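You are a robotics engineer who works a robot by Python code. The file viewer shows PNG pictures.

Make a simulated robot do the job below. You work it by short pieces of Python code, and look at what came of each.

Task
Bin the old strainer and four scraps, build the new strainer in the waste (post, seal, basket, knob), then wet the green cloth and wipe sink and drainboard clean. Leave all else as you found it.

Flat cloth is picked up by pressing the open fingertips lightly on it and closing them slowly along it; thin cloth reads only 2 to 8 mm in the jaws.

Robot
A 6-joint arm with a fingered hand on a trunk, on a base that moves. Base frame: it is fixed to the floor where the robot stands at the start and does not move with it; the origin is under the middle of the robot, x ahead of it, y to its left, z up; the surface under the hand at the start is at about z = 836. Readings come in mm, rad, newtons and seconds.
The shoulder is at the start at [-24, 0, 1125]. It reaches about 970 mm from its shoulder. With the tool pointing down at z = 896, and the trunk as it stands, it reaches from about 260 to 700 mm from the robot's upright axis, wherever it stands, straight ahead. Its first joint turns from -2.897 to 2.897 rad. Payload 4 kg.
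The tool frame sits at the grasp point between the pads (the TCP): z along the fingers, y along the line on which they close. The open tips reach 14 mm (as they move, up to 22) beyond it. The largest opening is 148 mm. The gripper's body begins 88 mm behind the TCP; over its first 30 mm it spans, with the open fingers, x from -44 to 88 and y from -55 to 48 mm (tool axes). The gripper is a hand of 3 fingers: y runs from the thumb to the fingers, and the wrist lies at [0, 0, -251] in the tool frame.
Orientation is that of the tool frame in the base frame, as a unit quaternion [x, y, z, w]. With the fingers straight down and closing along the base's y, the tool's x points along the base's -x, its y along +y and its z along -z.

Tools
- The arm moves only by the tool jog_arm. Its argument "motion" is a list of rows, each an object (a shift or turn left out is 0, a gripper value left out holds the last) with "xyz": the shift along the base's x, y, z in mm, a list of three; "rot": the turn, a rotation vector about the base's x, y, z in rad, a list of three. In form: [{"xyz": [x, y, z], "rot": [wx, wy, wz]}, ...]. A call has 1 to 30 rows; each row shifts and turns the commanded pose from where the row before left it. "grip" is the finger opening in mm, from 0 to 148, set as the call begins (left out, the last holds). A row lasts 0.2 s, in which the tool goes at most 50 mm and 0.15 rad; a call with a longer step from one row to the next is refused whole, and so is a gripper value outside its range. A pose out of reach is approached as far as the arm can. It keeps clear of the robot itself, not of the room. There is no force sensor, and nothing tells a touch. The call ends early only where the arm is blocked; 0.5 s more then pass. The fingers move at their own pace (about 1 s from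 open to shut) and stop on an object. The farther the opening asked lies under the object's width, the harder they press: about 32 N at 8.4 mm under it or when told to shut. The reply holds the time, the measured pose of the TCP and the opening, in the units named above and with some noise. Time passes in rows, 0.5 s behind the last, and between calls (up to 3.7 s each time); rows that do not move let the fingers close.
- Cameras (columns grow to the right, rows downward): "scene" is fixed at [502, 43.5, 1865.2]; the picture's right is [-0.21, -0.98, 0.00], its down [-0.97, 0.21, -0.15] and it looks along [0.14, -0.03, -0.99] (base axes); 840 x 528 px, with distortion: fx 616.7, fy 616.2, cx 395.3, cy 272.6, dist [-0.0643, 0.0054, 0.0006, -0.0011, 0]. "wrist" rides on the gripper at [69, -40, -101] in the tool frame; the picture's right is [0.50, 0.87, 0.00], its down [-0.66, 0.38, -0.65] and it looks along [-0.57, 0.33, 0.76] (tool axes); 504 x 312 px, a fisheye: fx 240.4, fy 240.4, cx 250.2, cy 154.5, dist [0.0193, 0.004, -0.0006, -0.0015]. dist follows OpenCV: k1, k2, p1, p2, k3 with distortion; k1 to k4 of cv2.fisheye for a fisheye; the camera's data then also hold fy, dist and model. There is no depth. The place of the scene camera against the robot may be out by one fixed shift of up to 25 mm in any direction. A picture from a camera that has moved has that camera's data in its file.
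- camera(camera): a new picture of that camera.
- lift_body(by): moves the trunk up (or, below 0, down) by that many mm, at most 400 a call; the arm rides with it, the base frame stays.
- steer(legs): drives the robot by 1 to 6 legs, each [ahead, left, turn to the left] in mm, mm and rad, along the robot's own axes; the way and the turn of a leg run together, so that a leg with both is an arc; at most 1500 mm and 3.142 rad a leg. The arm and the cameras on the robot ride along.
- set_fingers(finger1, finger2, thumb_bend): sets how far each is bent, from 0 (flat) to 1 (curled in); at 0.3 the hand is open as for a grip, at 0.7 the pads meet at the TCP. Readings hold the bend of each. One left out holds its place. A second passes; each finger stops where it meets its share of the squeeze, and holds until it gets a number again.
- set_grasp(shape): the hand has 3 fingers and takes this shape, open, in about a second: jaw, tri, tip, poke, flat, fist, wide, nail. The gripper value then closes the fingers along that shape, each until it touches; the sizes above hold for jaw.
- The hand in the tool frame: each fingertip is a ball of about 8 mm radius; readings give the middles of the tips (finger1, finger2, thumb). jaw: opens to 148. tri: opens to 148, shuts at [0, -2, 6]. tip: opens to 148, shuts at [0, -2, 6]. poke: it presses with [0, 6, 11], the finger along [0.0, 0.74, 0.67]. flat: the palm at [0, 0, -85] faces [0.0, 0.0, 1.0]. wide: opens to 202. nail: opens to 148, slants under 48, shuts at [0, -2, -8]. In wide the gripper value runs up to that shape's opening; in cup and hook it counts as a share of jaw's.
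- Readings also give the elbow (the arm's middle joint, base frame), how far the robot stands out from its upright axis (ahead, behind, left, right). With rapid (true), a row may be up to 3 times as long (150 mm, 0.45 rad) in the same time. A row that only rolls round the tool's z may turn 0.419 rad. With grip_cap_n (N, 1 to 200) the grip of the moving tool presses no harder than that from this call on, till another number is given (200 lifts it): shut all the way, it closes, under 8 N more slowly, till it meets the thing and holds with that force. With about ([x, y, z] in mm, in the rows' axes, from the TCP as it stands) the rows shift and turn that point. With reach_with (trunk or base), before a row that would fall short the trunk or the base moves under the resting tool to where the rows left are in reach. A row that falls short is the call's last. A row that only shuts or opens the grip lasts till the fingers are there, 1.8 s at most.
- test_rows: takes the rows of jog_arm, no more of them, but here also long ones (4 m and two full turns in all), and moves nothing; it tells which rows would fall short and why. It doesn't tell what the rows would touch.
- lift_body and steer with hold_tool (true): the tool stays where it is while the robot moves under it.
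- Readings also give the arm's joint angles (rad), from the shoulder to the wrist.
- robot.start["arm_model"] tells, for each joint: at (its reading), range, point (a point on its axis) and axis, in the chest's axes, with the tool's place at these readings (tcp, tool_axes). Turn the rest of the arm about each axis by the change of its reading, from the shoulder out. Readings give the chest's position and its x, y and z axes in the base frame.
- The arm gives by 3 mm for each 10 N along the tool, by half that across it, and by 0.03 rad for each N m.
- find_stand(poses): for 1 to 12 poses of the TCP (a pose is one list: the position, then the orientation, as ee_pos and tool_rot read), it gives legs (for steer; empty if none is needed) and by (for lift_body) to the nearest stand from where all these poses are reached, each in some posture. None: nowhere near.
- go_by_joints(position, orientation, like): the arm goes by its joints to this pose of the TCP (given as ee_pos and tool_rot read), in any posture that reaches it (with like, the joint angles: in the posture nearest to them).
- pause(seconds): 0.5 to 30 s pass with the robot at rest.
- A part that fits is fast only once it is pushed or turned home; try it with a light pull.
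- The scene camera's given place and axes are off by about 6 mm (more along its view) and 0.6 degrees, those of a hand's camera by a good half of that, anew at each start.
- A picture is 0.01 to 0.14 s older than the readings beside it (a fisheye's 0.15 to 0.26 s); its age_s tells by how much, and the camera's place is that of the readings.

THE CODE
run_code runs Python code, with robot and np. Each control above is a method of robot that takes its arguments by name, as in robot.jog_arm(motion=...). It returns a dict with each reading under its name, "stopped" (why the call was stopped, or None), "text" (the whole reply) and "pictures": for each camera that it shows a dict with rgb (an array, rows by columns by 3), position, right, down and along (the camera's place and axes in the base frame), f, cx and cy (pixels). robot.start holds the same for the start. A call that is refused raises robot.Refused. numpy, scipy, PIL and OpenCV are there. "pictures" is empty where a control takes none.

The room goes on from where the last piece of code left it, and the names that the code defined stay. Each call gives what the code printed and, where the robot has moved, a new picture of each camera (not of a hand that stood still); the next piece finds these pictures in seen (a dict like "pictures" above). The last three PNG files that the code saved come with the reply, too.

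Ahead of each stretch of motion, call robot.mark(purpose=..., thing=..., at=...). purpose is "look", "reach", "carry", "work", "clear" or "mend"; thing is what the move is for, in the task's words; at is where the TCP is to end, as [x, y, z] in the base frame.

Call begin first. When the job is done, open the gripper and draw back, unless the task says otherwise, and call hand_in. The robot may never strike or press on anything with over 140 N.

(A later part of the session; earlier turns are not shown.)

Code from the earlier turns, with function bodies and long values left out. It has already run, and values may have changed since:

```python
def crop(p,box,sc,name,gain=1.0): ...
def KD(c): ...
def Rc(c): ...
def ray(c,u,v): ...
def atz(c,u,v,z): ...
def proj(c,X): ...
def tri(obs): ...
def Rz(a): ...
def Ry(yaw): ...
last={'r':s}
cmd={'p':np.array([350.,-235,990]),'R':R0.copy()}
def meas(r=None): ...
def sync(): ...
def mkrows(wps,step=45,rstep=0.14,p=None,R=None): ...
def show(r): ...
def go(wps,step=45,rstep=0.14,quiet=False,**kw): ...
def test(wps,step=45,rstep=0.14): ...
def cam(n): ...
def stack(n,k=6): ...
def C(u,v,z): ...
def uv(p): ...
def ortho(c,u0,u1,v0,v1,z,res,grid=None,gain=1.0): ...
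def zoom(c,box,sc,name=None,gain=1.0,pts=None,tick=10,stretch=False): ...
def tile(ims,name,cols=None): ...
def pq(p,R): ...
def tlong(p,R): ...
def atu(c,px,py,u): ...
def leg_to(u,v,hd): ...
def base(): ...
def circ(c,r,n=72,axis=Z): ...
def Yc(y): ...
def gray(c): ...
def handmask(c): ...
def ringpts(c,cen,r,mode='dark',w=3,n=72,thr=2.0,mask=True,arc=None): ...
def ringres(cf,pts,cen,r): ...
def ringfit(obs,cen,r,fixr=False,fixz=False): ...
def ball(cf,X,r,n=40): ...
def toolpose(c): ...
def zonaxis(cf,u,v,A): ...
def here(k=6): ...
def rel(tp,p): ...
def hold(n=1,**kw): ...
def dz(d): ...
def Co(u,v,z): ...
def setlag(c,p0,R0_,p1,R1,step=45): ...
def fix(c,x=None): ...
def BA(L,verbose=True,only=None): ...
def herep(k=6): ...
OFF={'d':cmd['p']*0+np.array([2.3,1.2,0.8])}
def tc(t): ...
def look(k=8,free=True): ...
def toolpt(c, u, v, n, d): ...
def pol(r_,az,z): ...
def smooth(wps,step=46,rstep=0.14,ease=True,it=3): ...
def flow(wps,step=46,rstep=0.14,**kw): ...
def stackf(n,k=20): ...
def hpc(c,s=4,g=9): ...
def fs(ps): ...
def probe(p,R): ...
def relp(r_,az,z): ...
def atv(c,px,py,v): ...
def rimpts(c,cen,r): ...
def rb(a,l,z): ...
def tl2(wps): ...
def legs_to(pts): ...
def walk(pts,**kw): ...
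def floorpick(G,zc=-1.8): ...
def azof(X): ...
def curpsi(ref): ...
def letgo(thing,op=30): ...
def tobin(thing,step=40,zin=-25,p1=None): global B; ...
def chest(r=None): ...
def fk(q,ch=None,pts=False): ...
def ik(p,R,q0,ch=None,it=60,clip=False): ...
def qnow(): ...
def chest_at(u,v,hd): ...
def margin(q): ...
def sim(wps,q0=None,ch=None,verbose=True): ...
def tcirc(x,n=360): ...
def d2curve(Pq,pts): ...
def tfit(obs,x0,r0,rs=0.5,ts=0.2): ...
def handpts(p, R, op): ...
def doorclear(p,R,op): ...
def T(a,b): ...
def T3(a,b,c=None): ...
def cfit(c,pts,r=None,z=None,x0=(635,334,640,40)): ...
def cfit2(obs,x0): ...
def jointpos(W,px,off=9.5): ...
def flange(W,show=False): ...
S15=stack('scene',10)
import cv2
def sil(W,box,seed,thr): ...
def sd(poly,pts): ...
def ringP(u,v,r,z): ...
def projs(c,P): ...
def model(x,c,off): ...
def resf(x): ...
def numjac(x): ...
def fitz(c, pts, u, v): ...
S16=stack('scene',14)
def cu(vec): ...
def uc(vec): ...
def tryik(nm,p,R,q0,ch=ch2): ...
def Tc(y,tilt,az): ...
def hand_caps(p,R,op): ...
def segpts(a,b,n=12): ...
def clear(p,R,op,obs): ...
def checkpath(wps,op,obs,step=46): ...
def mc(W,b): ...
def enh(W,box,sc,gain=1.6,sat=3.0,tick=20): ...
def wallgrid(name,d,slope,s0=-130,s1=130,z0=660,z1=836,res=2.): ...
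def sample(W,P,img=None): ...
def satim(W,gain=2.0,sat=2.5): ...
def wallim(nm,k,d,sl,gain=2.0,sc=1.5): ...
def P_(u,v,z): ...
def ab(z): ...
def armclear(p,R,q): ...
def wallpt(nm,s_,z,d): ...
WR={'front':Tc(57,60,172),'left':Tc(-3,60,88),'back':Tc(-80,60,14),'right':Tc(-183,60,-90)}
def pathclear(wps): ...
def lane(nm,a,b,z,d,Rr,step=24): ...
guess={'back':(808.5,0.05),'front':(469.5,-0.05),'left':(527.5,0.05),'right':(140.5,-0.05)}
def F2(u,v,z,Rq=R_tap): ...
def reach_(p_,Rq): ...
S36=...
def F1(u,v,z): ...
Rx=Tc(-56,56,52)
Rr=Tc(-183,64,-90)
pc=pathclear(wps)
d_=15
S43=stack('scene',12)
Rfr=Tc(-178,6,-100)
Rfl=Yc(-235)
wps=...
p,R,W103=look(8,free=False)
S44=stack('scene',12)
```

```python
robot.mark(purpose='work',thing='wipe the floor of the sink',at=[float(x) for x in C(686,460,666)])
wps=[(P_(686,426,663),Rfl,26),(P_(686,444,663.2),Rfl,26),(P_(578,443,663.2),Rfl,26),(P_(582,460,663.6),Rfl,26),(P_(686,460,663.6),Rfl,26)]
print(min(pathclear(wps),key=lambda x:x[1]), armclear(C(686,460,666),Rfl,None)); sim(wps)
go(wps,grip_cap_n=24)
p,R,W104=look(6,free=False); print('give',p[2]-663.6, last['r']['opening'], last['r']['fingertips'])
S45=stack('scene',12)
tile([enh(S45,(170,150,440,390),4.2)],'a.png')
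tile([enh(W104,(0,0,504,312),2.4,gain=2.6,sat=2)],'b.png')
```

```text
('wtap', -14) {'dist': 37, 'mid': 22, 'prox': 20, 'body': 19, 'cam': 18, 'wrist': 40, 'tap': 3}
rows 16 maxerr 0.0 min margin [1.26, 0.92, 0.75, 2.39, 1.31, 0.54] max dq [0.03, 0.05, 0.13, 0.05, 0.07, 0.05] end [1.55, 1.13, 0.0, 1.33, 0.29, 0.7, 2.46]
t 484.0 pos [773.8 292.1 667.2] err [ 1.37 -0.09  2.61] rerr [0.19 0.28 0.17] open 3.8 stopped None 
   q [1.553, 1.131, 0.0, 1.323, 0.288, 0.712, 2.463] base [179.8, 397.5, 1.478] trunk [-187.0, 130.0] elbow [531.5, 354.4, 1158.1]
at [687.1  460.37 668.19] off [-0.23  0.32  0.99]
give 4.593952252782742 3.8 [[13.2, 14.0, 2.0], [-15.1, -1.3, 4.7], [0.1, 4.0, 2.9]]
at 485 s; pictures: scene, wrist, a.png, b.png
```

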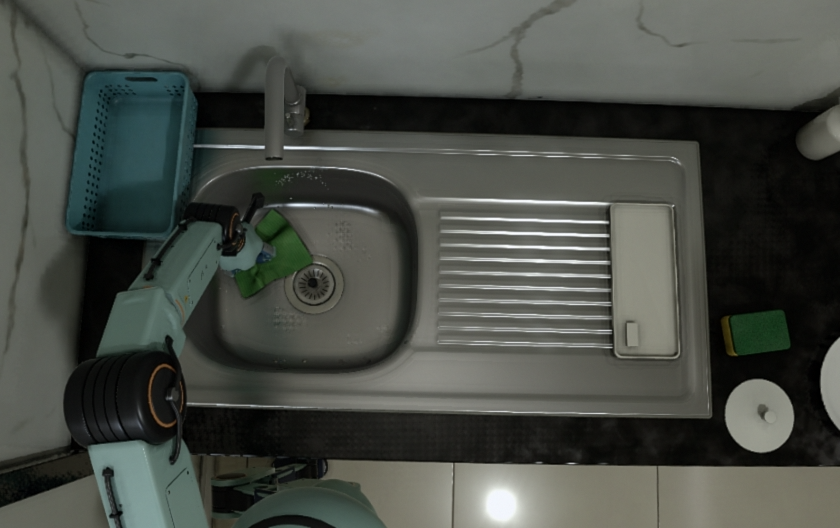

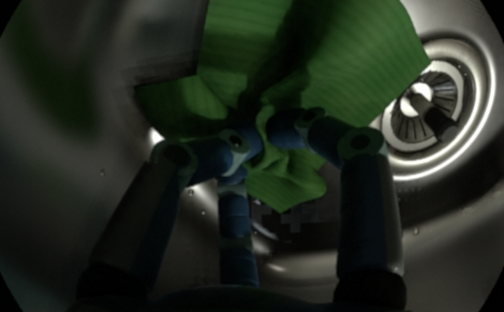

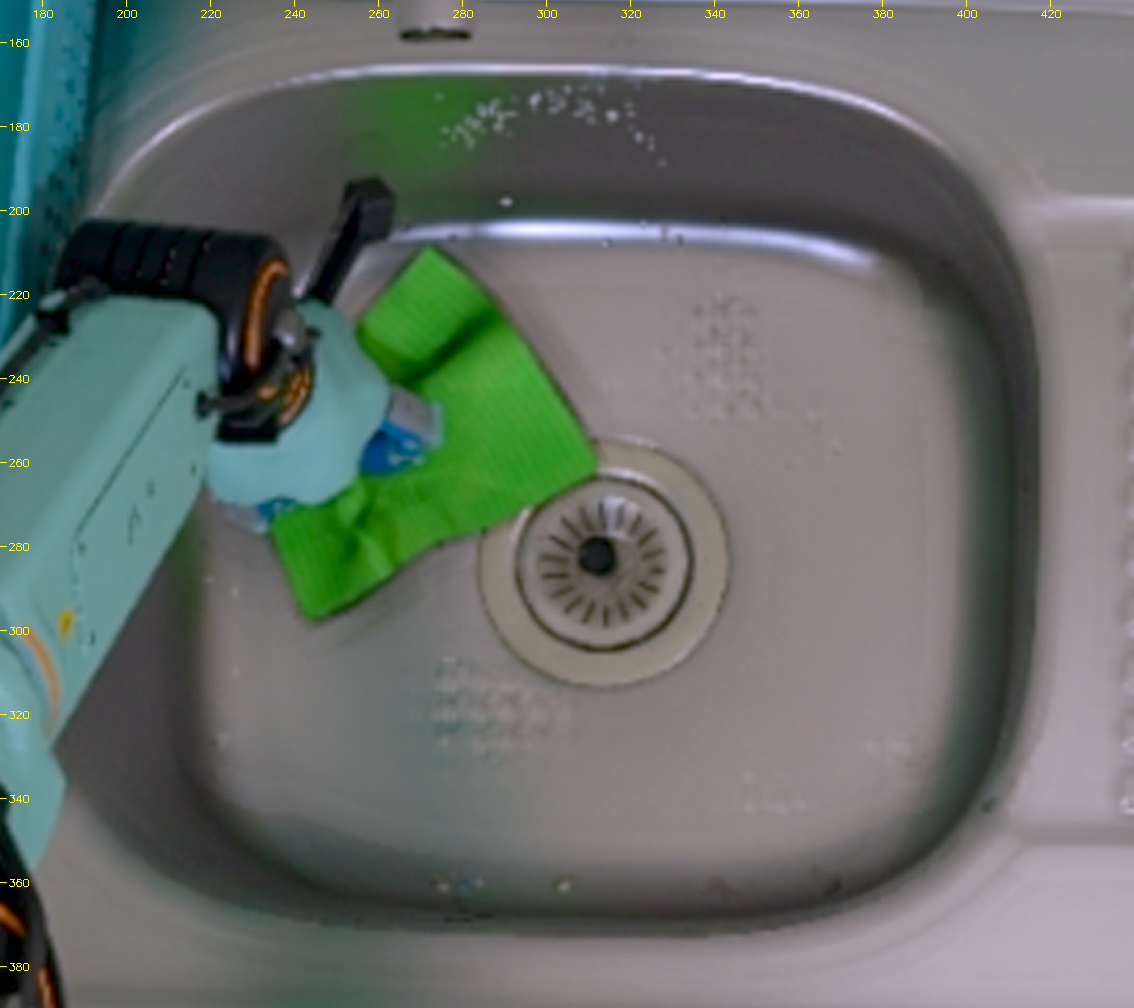

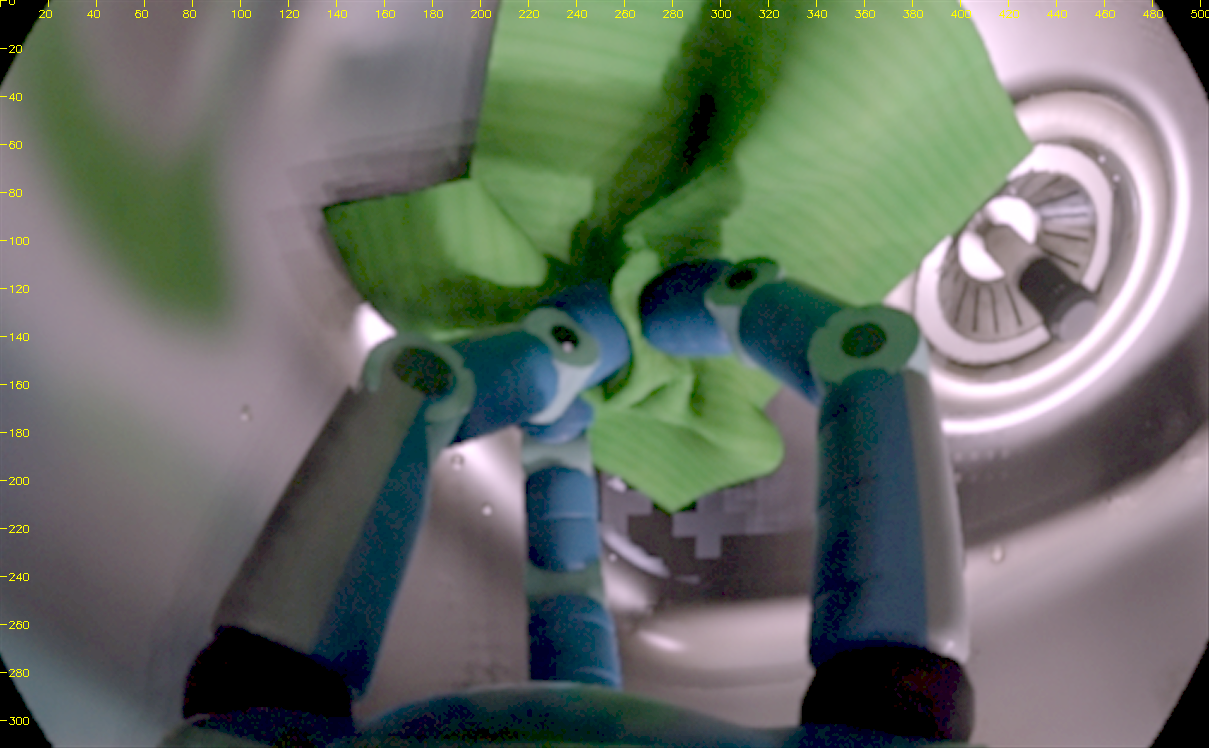

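```python
tile([zoom(x,(55,60,215,250),4.5,None,tick=10,gain=1.5) for x in (S16,S45)],'a.png',cols=2)
def shift(A,B,box):
    a=A['rgb'][box[1]:box[3],box[0]:box[2]].astype(np.float32).mean(2); b=B['rgb'][box[1]:box[3],box[0]:box[2]].astype(np.float32).mean(2)
    return np.round(cv2.phaseCorrelate(a,b,cv2.createHanningWindow(a.shape[::-1],cv2.CV_32F))[0],2)
print(shift(S16,S45,(60,170,108,245)),shift(S16,S45,(100,62,200,108)))
tile([np.array(wallim('front',k,*guess['front'],gain=3.0,sc=2)) for k in ('W54','W81','W94','W102','W103','W104')],'b.png',cols=3)
tile([enh(x,(240,355,370,380),9,gain=1.8,sat=4,tick=10) for x in (S15,S36,S45)],'c.png',cols=1)
```

```text
[-0.    0.41] [ 0.09 -0.07]
at 485 s; pictures: a.png, b.png, c.png
```

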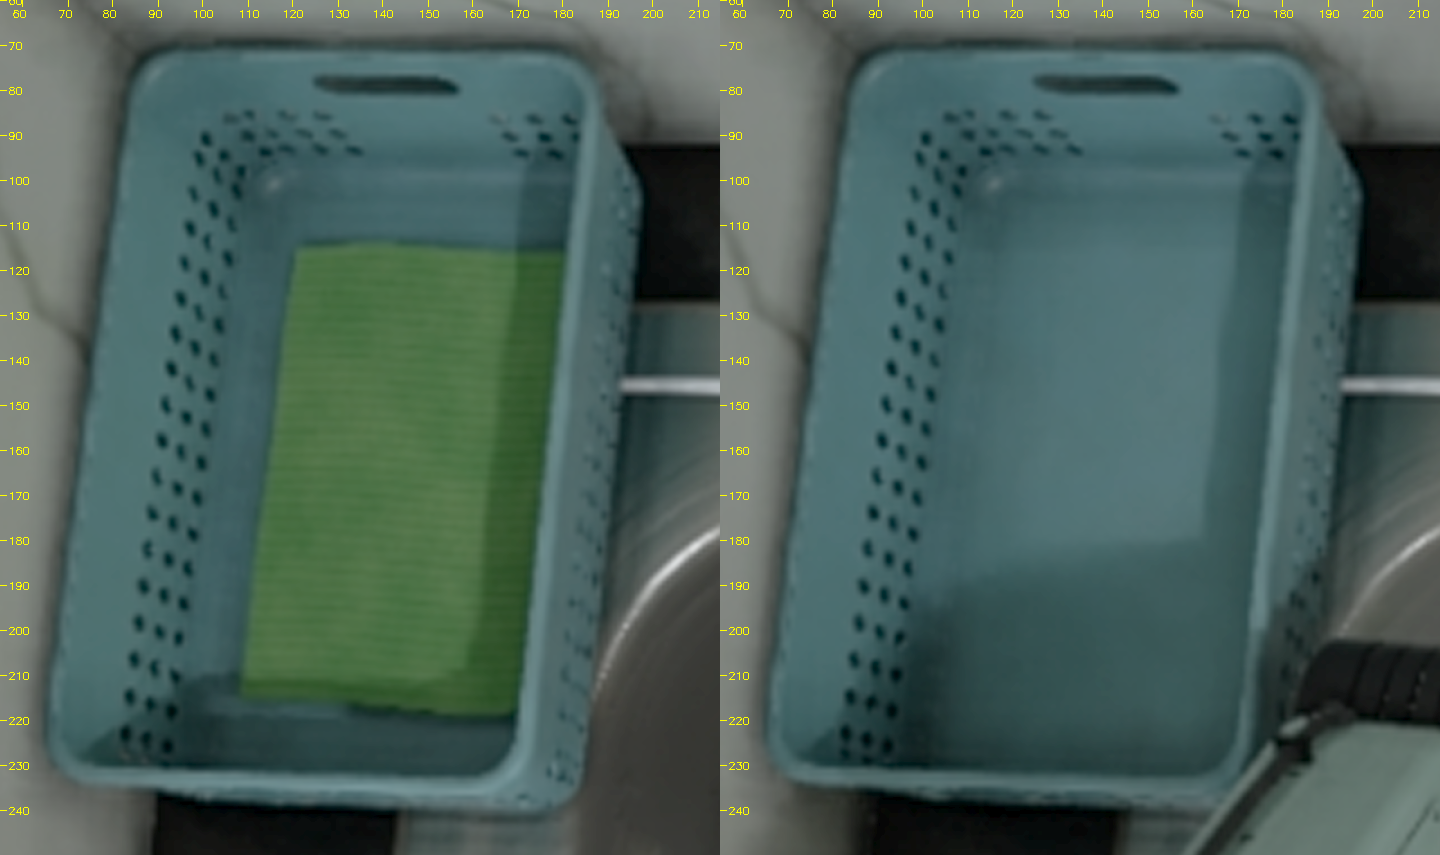

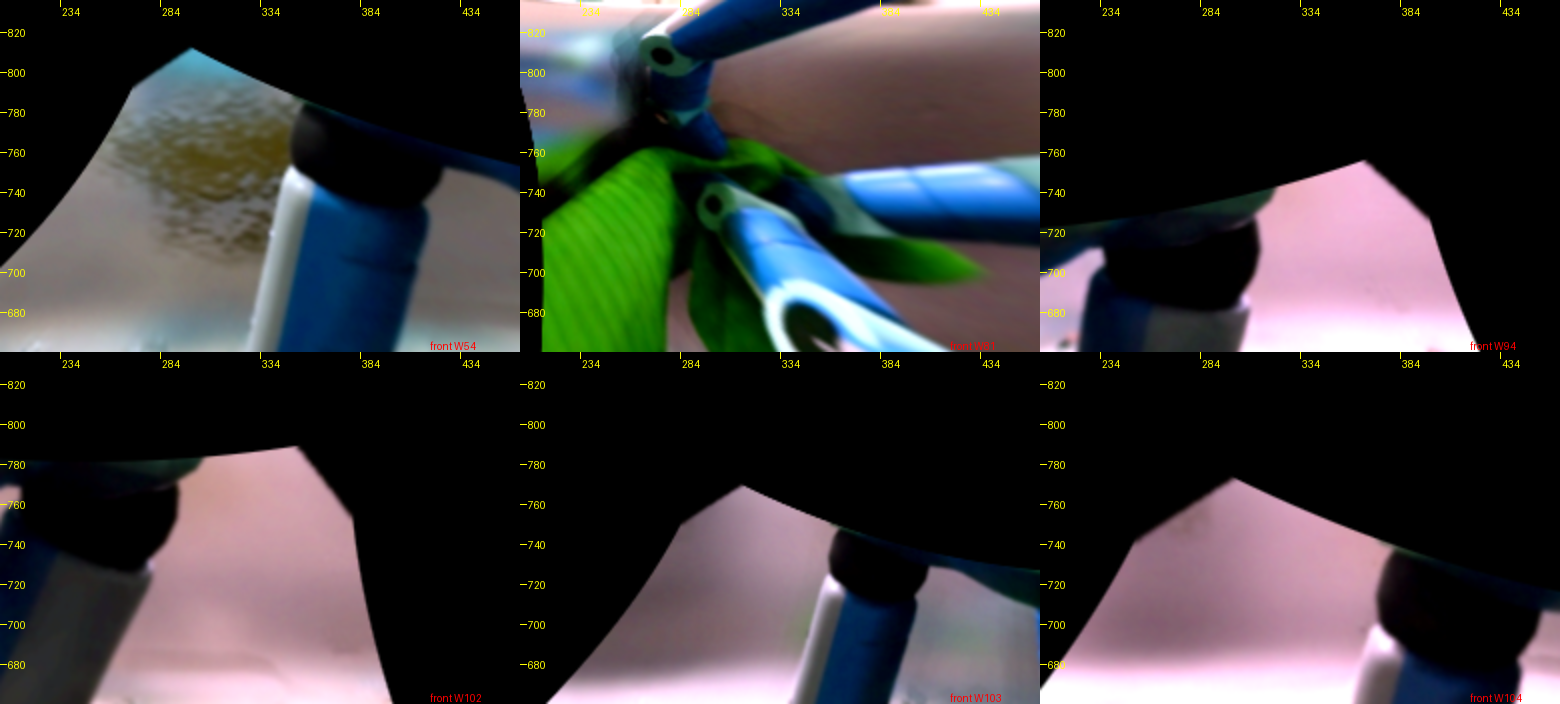

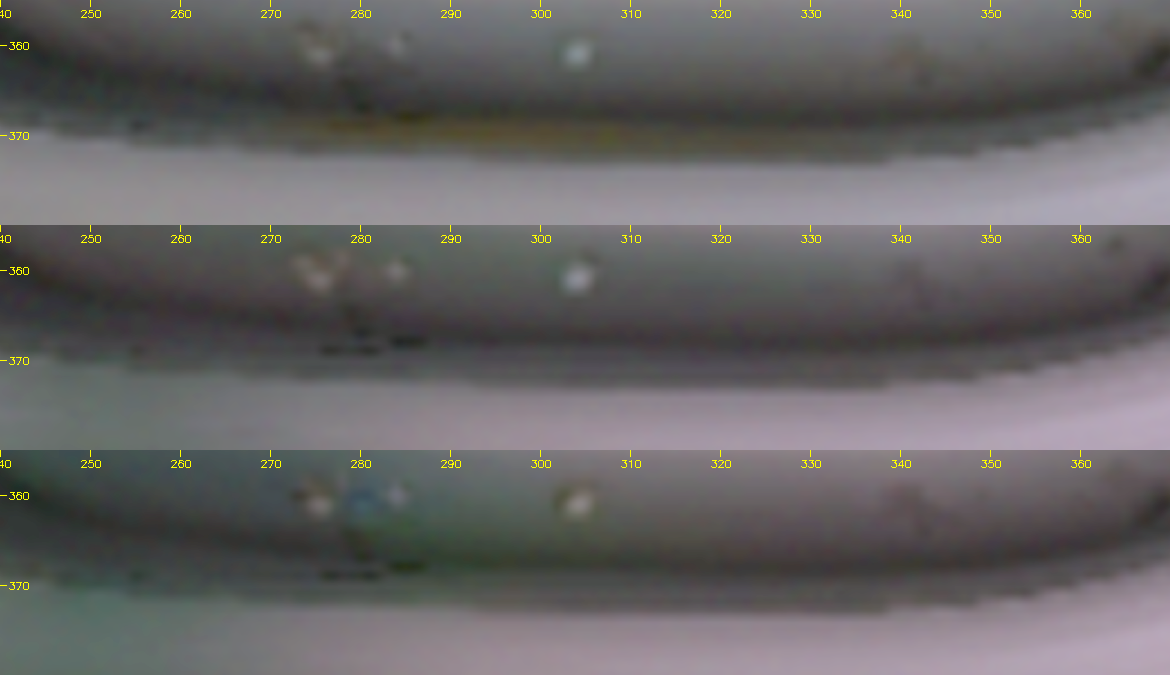

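```python
robot.mark(purpose='carry',thing='green cloth back to its basket',at=[float(x) for x in C(778,600,866)])
wps=[(C(678,448,690),Rfl,18),(C(640,410,760),Yc(-228)),(C(620,405,800),Yc(-222))]
sim(wps); print(pathclear(wps))
flow(wps,quiet=True)
p,R,W105=look(16); print(last['r']['opening'], last['r']['fingertips'])
S46=stack('scene',12)
tile([enh(W105,(0,0,504,312),2.6,gain=2.6,sat=2.5)],'a.png')
tile([np.array(wallim('front',k,*guess['front'],gain=2.6,sc=3)) for k in ('W105','W104')],'b.png',cols=2)
tile([enh(S46,(170,150,440,390),4.2)],'c.png')
```

```text
rows 5 maxerr 0.0 min margin [1.18, 0.93, 0.86, 2.57, 1.28, 0.54] max dq [0.04, 0.11, 0.12, 0.01, 0.03, 0.11] end [1.68, 0.75, 0.0, 1.7, 0.28, 0.73, 2.12]
[('wtap', -9), ('wtap', 13), ('tap', 45), ('tap', 61), ('tap', 66)]
at [619.85 405.81 797.45] off [-0.04 -0.83  2.55]
3.3 [[13.1, 14.3, 2.4], [-14.8, -2.2, 4.1], [0.1, 4.0, 2.9]]
at 488 s; pictures: scene, wrist, a.png, b.png, c.png
```

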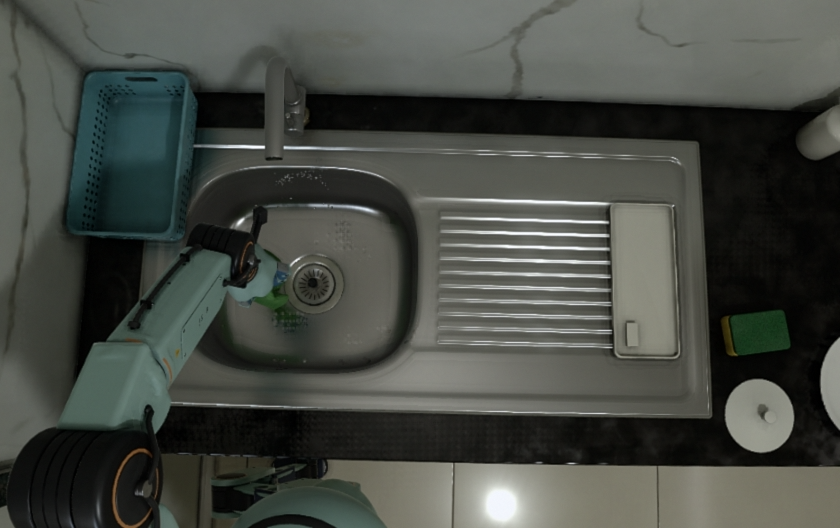

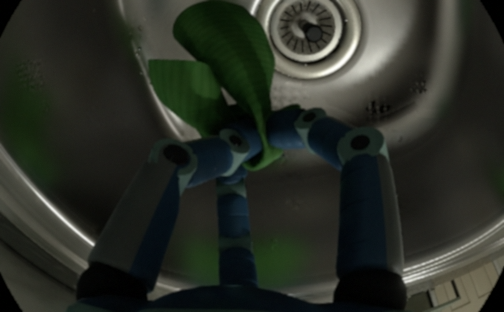

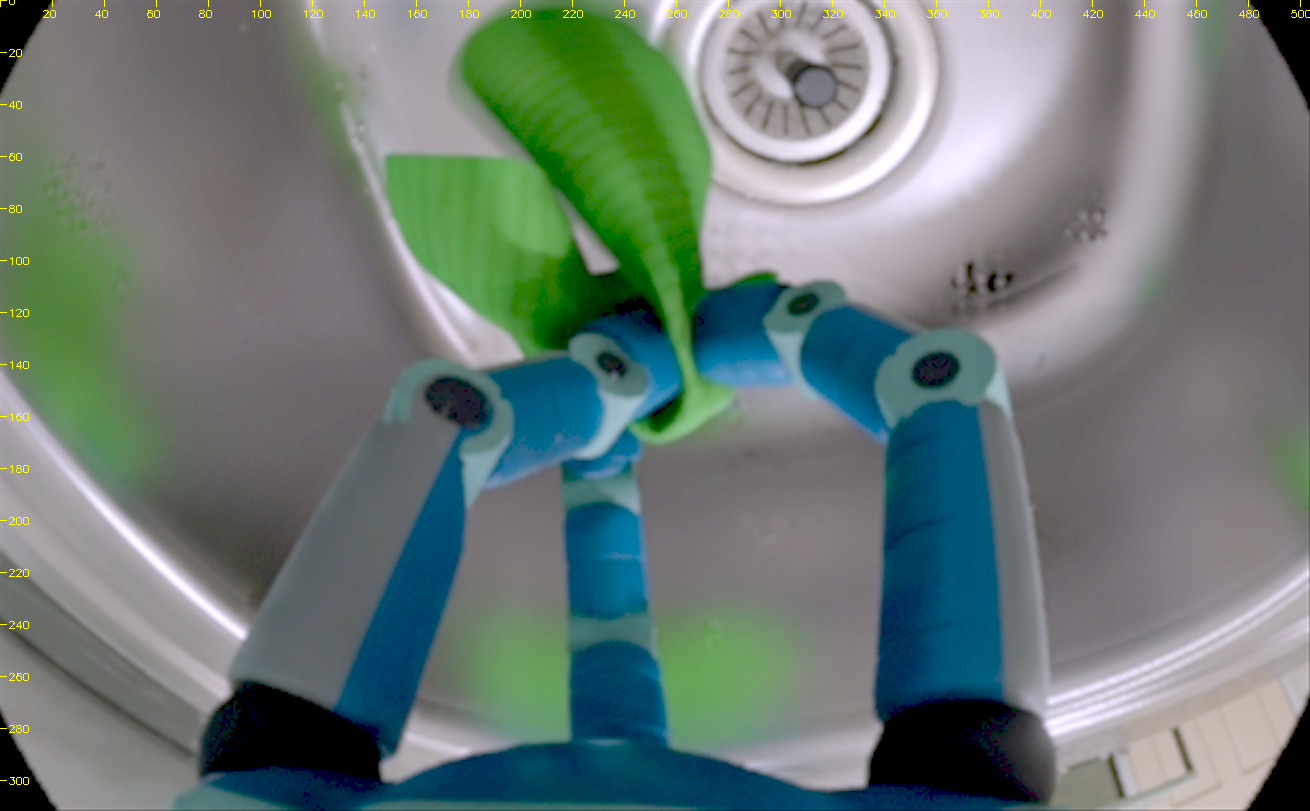

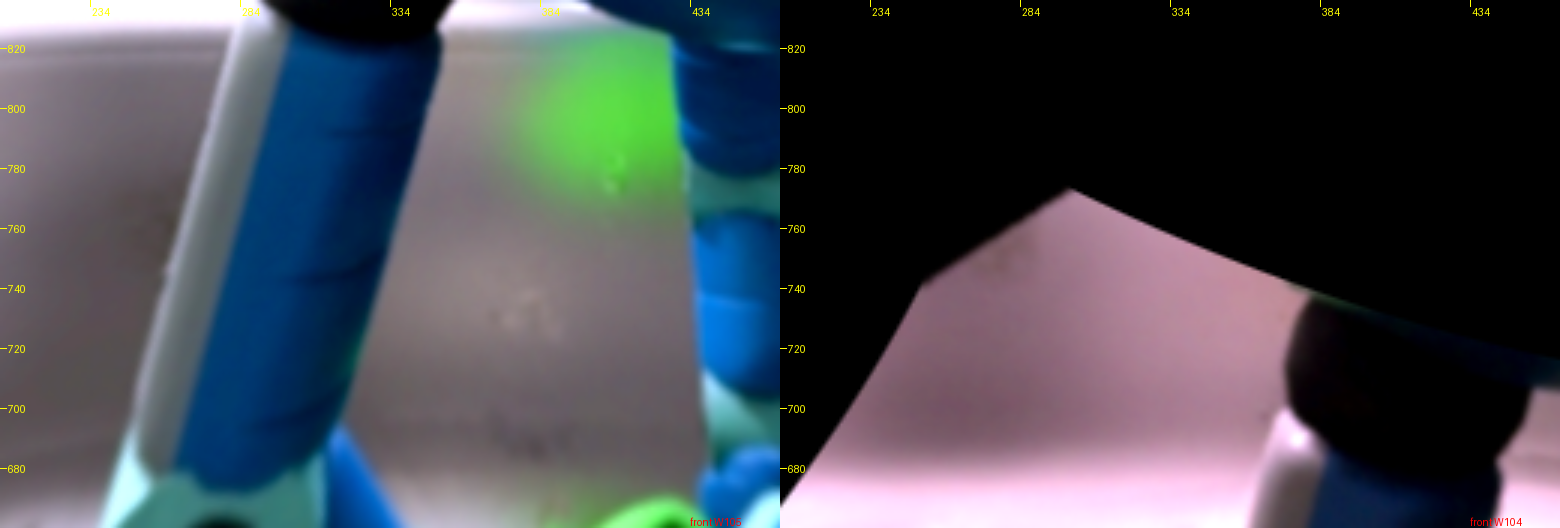

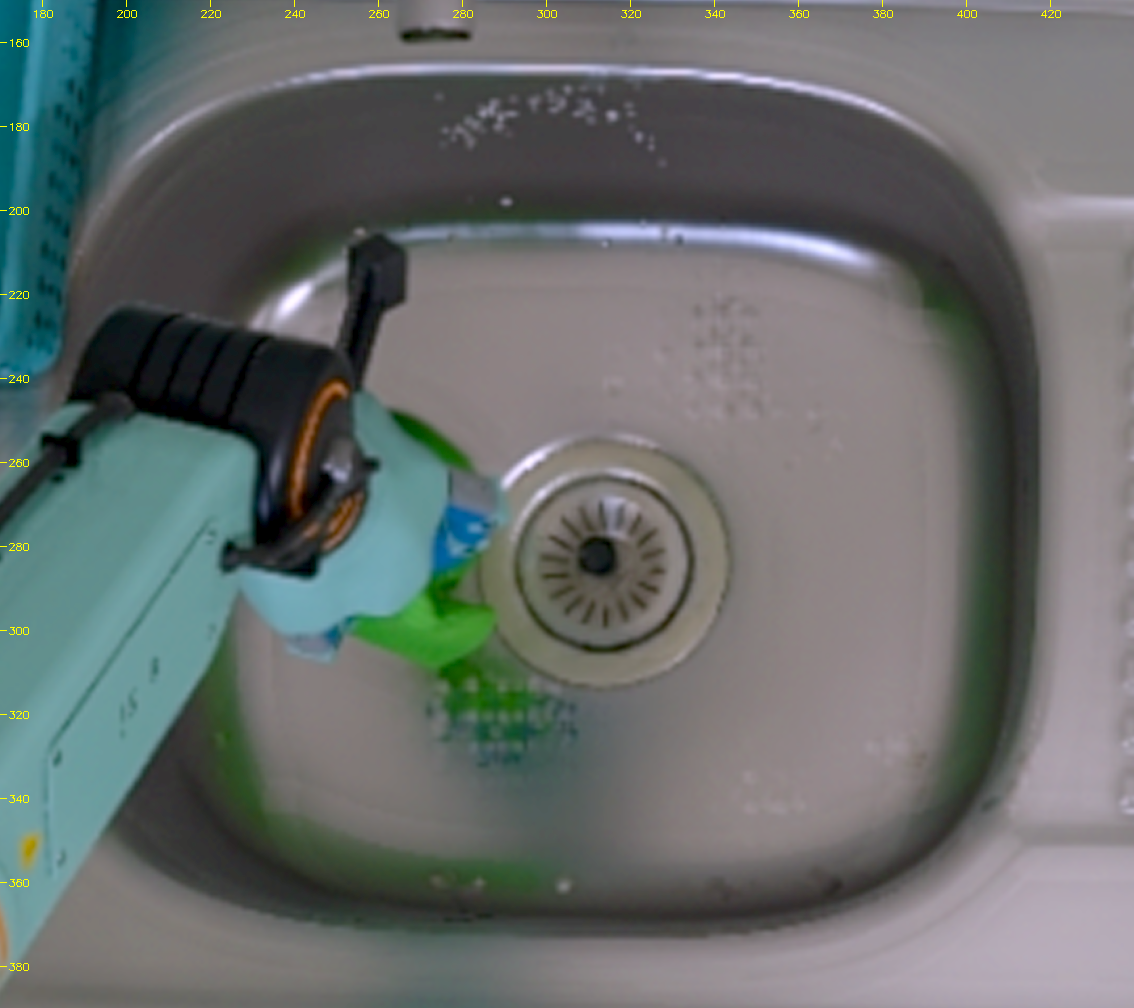

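```python
W106=stack('wrist',8); S106=stack('scene',8)
zoom(W106,(0,0,504,312),2,'a.png',gain=1.5,tick=40)
zoom(S106,(100,0,560,420),2.2,'b.png',gain=1.3,tick=40)
tile([np.array(wallim('front',k,*guess['front'],gain=2.0,sc=3)) for k in ('W104','W105','W106')],'c.png',1)
```

```text
at 488 s; pictures: a.png, b.png, c.png
```

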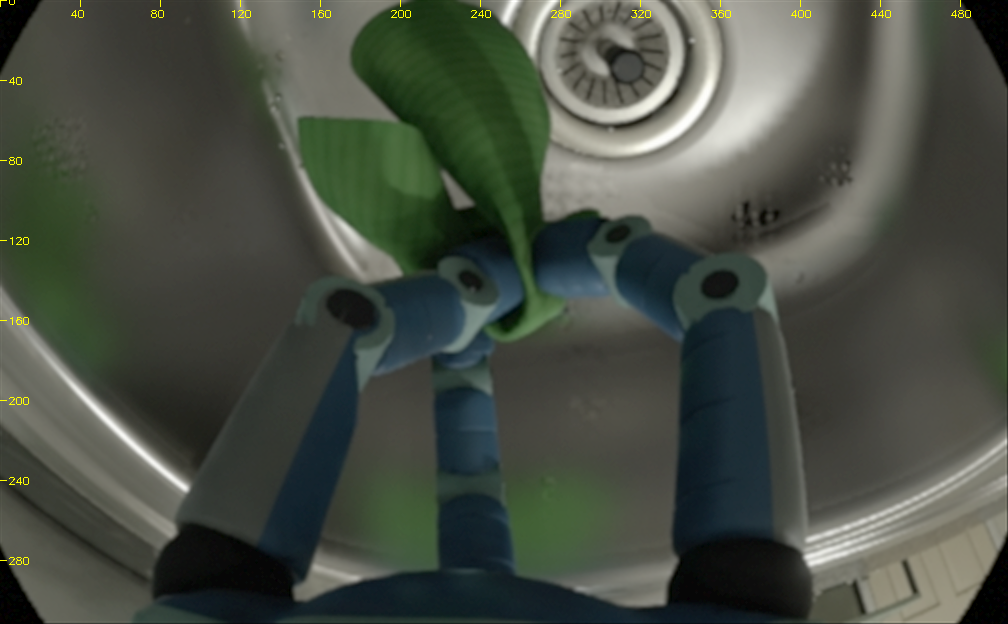

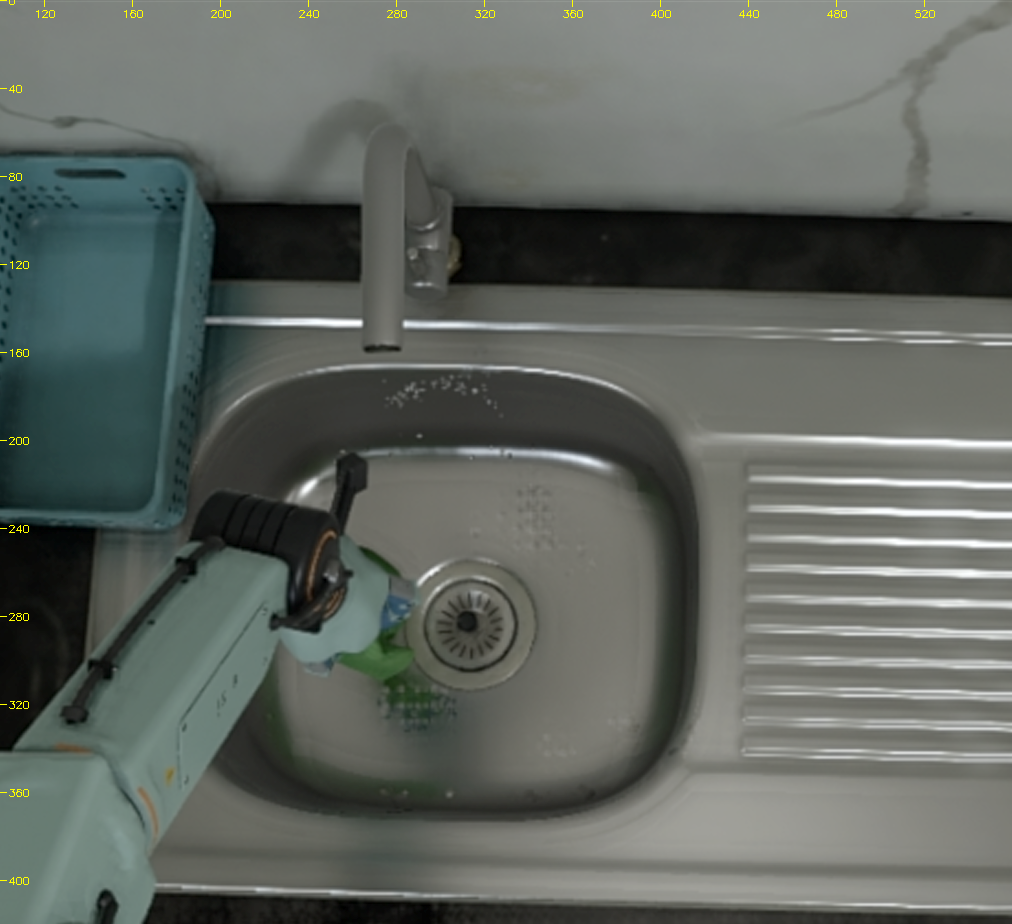

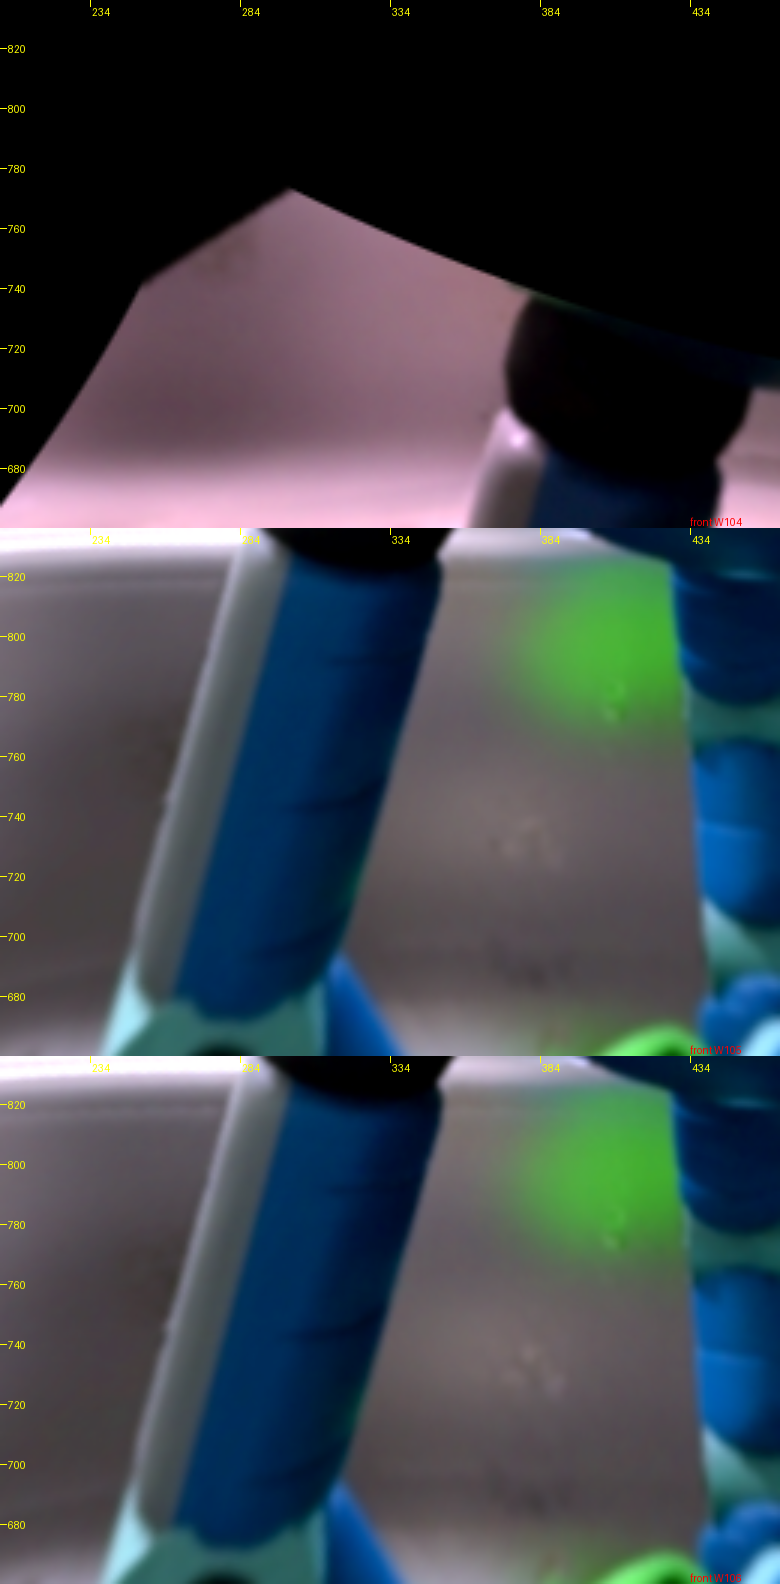

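```python
import re
names=sorted([k for k in globals() if re.fullmatch(r'W\d+[a-z]?',k) and isinstance(globals()[k],dict)],key=lambda s:(int(re.findall(r'\d+',s)[0]),s))
pt=wallpt('front',262,758,0)
print(uv(pt))
ok=[]
for k in names:
    W=globals()[k]
    try:
        px=proj(W,pt)
    except Exception as e:
        print('err',e); break
    px=np.ravel(px); d=np.linalg.norm(W['position']-pt)
    if 0<px[0]<504 and 0<px[1]<312 and np.dot(pt-W['position'],W['along'])>0: ok.append(k); print(k,np.round(px),round(d),uv(W['position']))
```

```text
[470.54 262.   758.  ]
W0 [356. 196.] 588 [ 337.38 -204.1  1091.3 ]
W2 [291. 158.] 468 [ 161.92  188.68 1101.8 ]
W36 [  9. 220.] 216 [614.08 414.16 812.8 ]
W43 [ 86. 302.] 240 [655.97 410.7  789.4 ]
W45 [ 91. 292.] 244 [657.05 413.52 799.2 ]
W48 [ 89. 297.] 242 [655.92 412.64 793.7 ]
W54 [494. 223.] 217 [680.98 272.88 809.4 ]
W55 [503. 251.] 214 [682.13 269.25 786.6 ]
W59 [487. 219.] 222 [684.06 270.21 816.7 ]
W65 [414. 233.] 562 [ 841.37  599.95 1011.4 ]
W66 [415. 238.] 548 [852.99 596.39 963.7 ]
W67 [416. 238.] 549 [852.52 597.52 964.9 ]
W68 [416. 238.] 549 [852.56 597.32 964.6 ]
W69 [404. 252.] 582 [ 835.35  594.94 1065.7 ]
W70 [ 23. 192.] 301 [651.21 307.1  994.8 ]
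W79 [238.  73.] 142 [575.44 194.51 826.1 ]
W80 [227.  83.] 135 [564.14 193.21 826.6 ]
W81 [273. 103.] 126 [565.12 189.43 798.6 ]
W88 [ 81. 304.] 202 [668.28 264.37 801.  ]
W102 [108. 290.] 288 [754.51 281.64 801.4 ]
W104 [503. 284.] 333 [759.84 426.75 768.9 ]
W105 [402. 204.] 296 [698.19 389.1  898.17]
W106 [402. 204.] 296 [698.18 389.14 898.1 ]
at 488 s; pictures: none, as the robot has not moved
```

```python
ks=['W36','W45','W54','W59','W70','W79','W80','W81','W88','W102','W104','W106']
tile([np.array(wallim('front',k,*guess['front'],gain=2.0,sc=2)) for k in ks],'a.png',3)
ims=[]
for k in ['W79','W80','W81','W88','W102','W106']:
    W=globals()[k]; px=np.ravel(proj(W,pt)); 
    x0=int(np.clip(px[0]-70,0,504-140)); y0=int(np.clip(px[1]-50,0,312-100))
    ims.append(enh(W,(x0,y0,x0+140,y0+100),4,gain=1.8,sat=2.5))
tile(ims,'b.png',3)
```

```text
at 488 s; pictures: a.png, b.png
```

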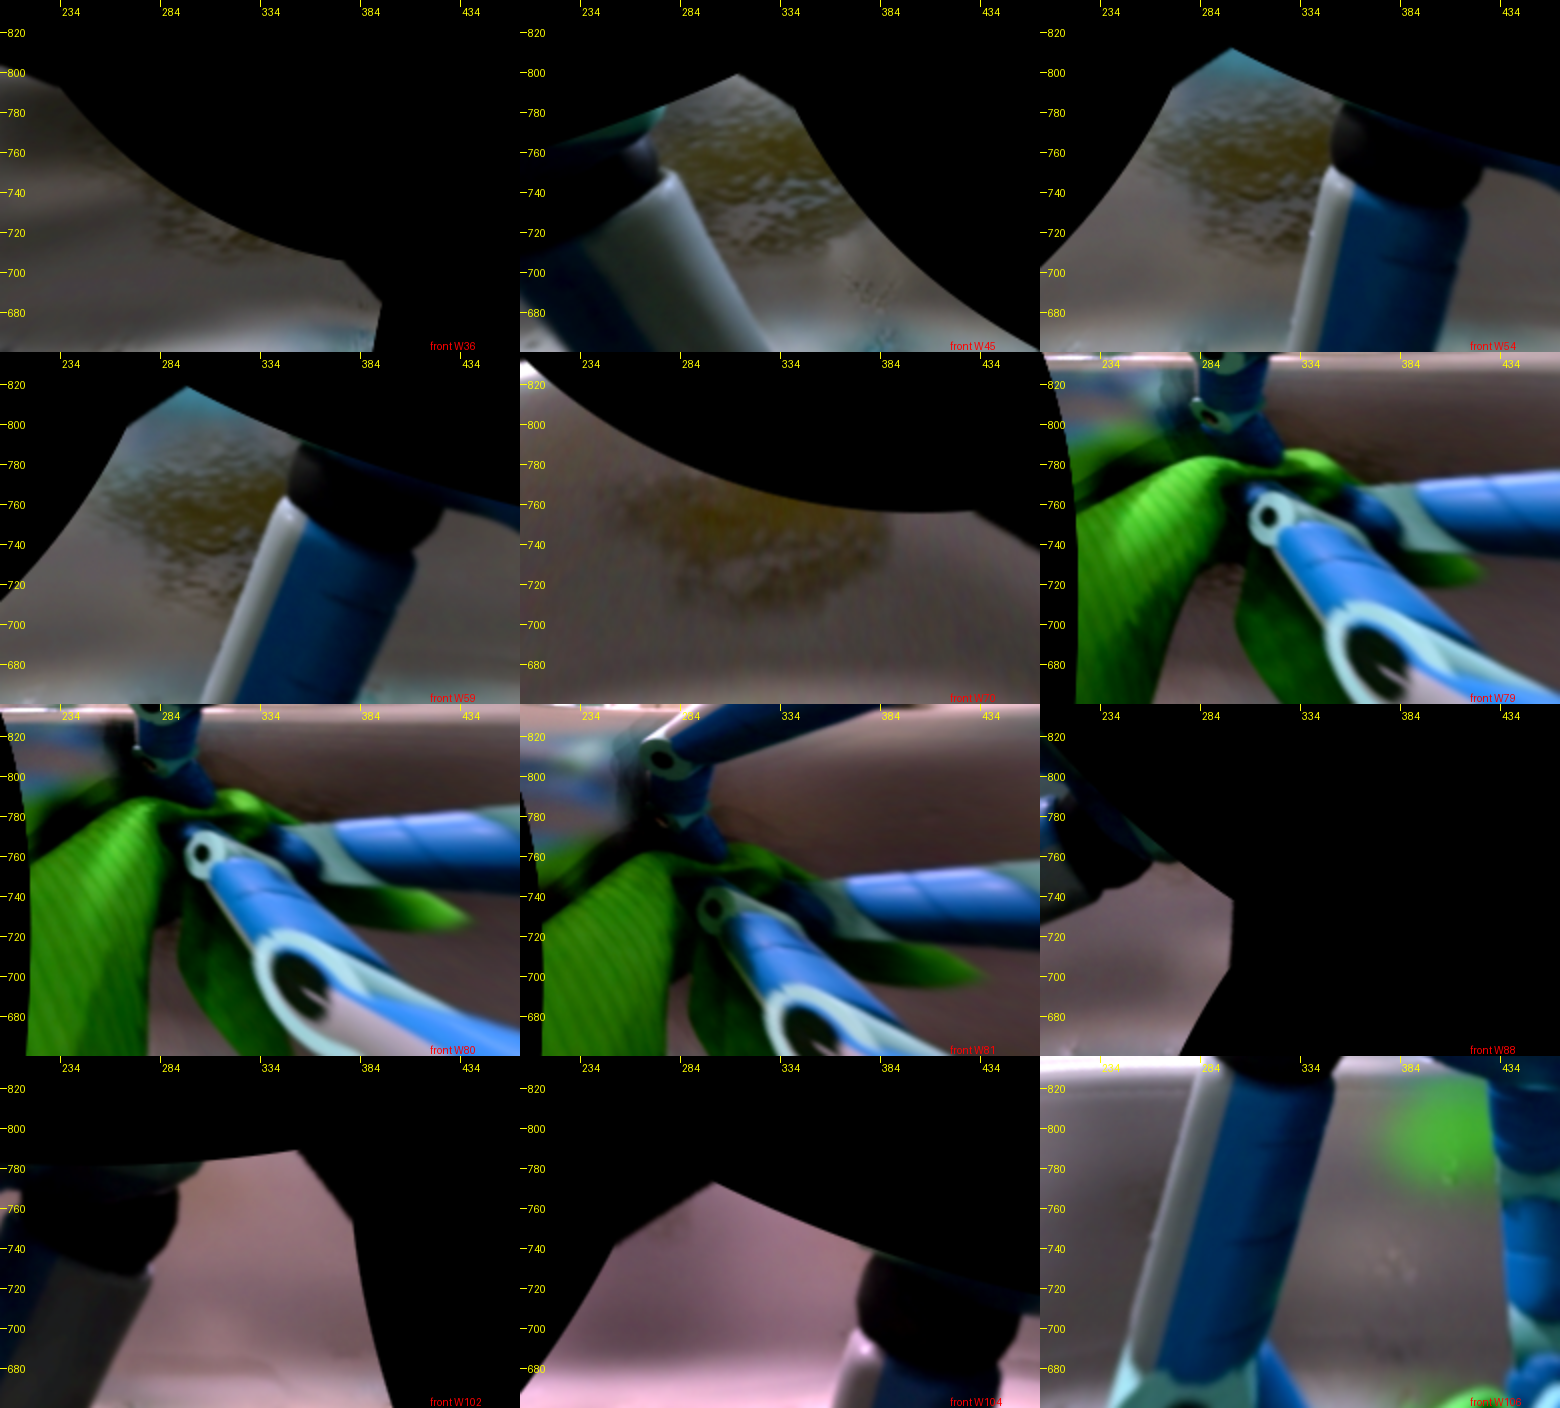

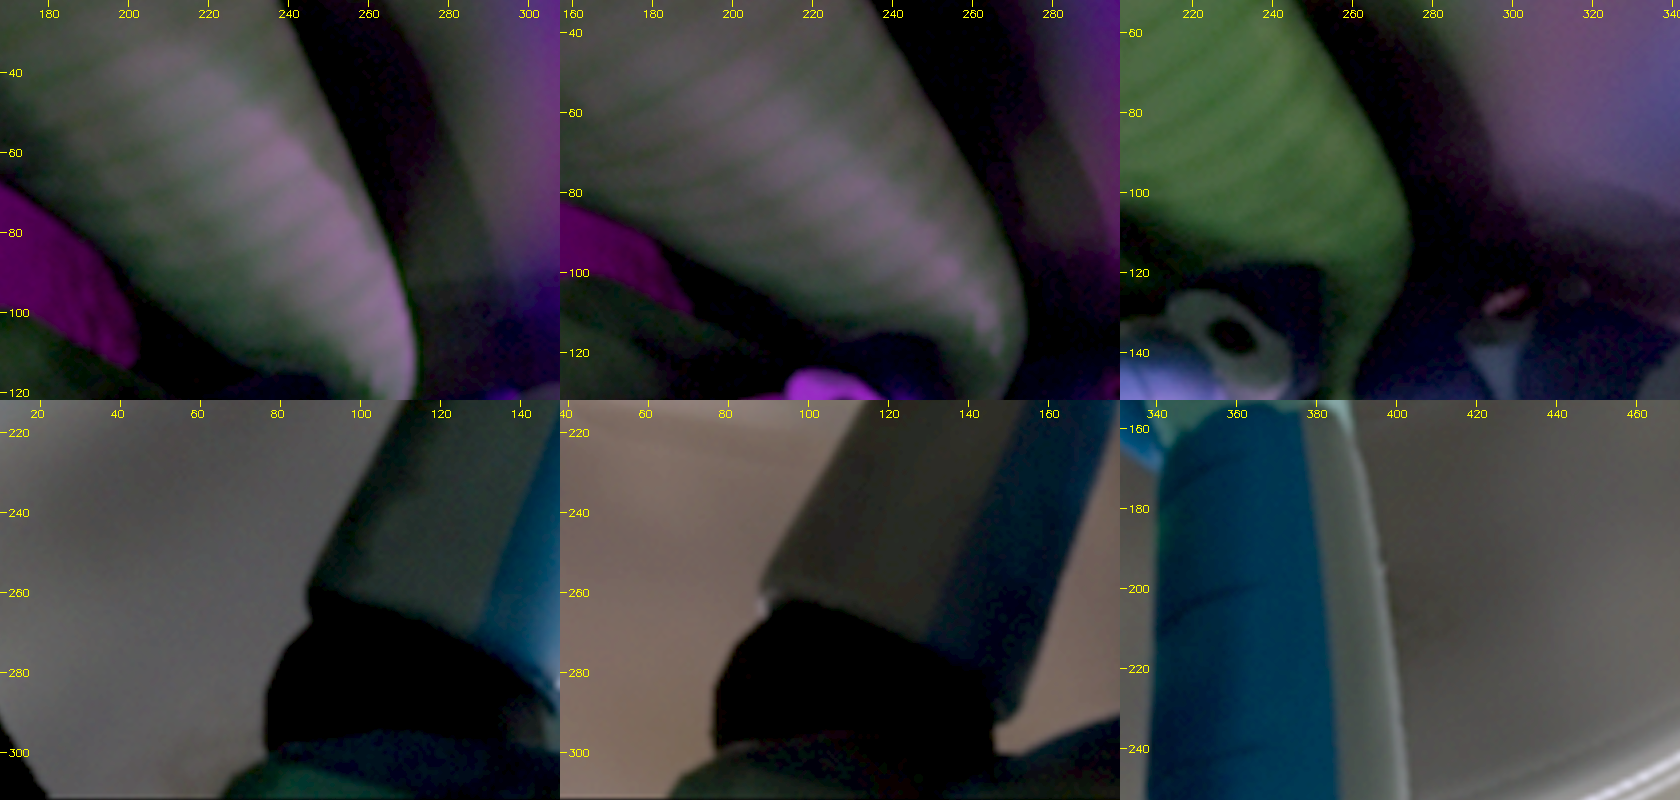

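```python
def params(R):
    zc=R[:,2]; tilt=np.degrees(np.arccos(-zc[2])); 
    d=np.array([np.dot(zc,cu([1,0,0])),np.dot(zc,cu([0,1,0]))]); az=np.degrees(np.arctan2(d[1],d[0]))
    best=min(range(-180,180),key=lambda y:np.linalg.norm(Tc(y,tilt,az)-R))
    return best,round(tilt),round(az)
for k,v_ in WR.items(): print(k,params(v_))
print(OFF, cmd['p'], uv(cmd['p']))
print([ (j['range']) for j in robot.start['arm_model']['joints']] if 'joints' in robot.start['arm_model'] else robot.start['arm_model'])
```

```text
front (57, 60, 172)
left (-3, 60, 88)
back (-80, 60, 14)
right (177, 60, -90)
{'d': array([-0.04, -0.83,  2.55])} [695.88 253.33 800.  ] [620. 405. 800.]
{'at': [0.58469, 0.26337, 0.0, 1.98566, 0.10367, 0.78418, -2.22495], 'range': [[-2.86234, 2.86234], [-1.46608, 2.05949], [0.0, 0.0], [0.03491, 2.56563], [-2.86234, 2.86234], [-2.00713, 2.00713], [-3.00197, 3.00197]], 'point': [[30.0, 0.0, -167.5], [30.0, 0.0, 0.0], [54.4, -16.1, 108.4], [141.9, -74.1, 351.6], [233.6, -134.8, 311.8], [386.2, -235.8, 164.4], [395.5, -235.8, 95.0]], 'axis': [[0.0, 0.0, -1.0], [0.5519, 0.8339, 0.0], [0.0, 0.0, 0.0], [0.5519, 0.8339, 0.0], [0.6493, -0.4298, -0.6274], [0.6031, 0.7936, 0.0806], [0.1326, -0.0001, -0.9912]], 'slides': [False, False, False, False, False, False, False], 'tcp': [419.5, -235.8, -84.1], 'tool_axes': [[-0.9912, 0.0001, -0.1326], [0.0001, 1.0, -0.0001], [0.1326, -0.0001, -0.9912]]}
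at 488 s; pictures: none, as the robot has not moved
```

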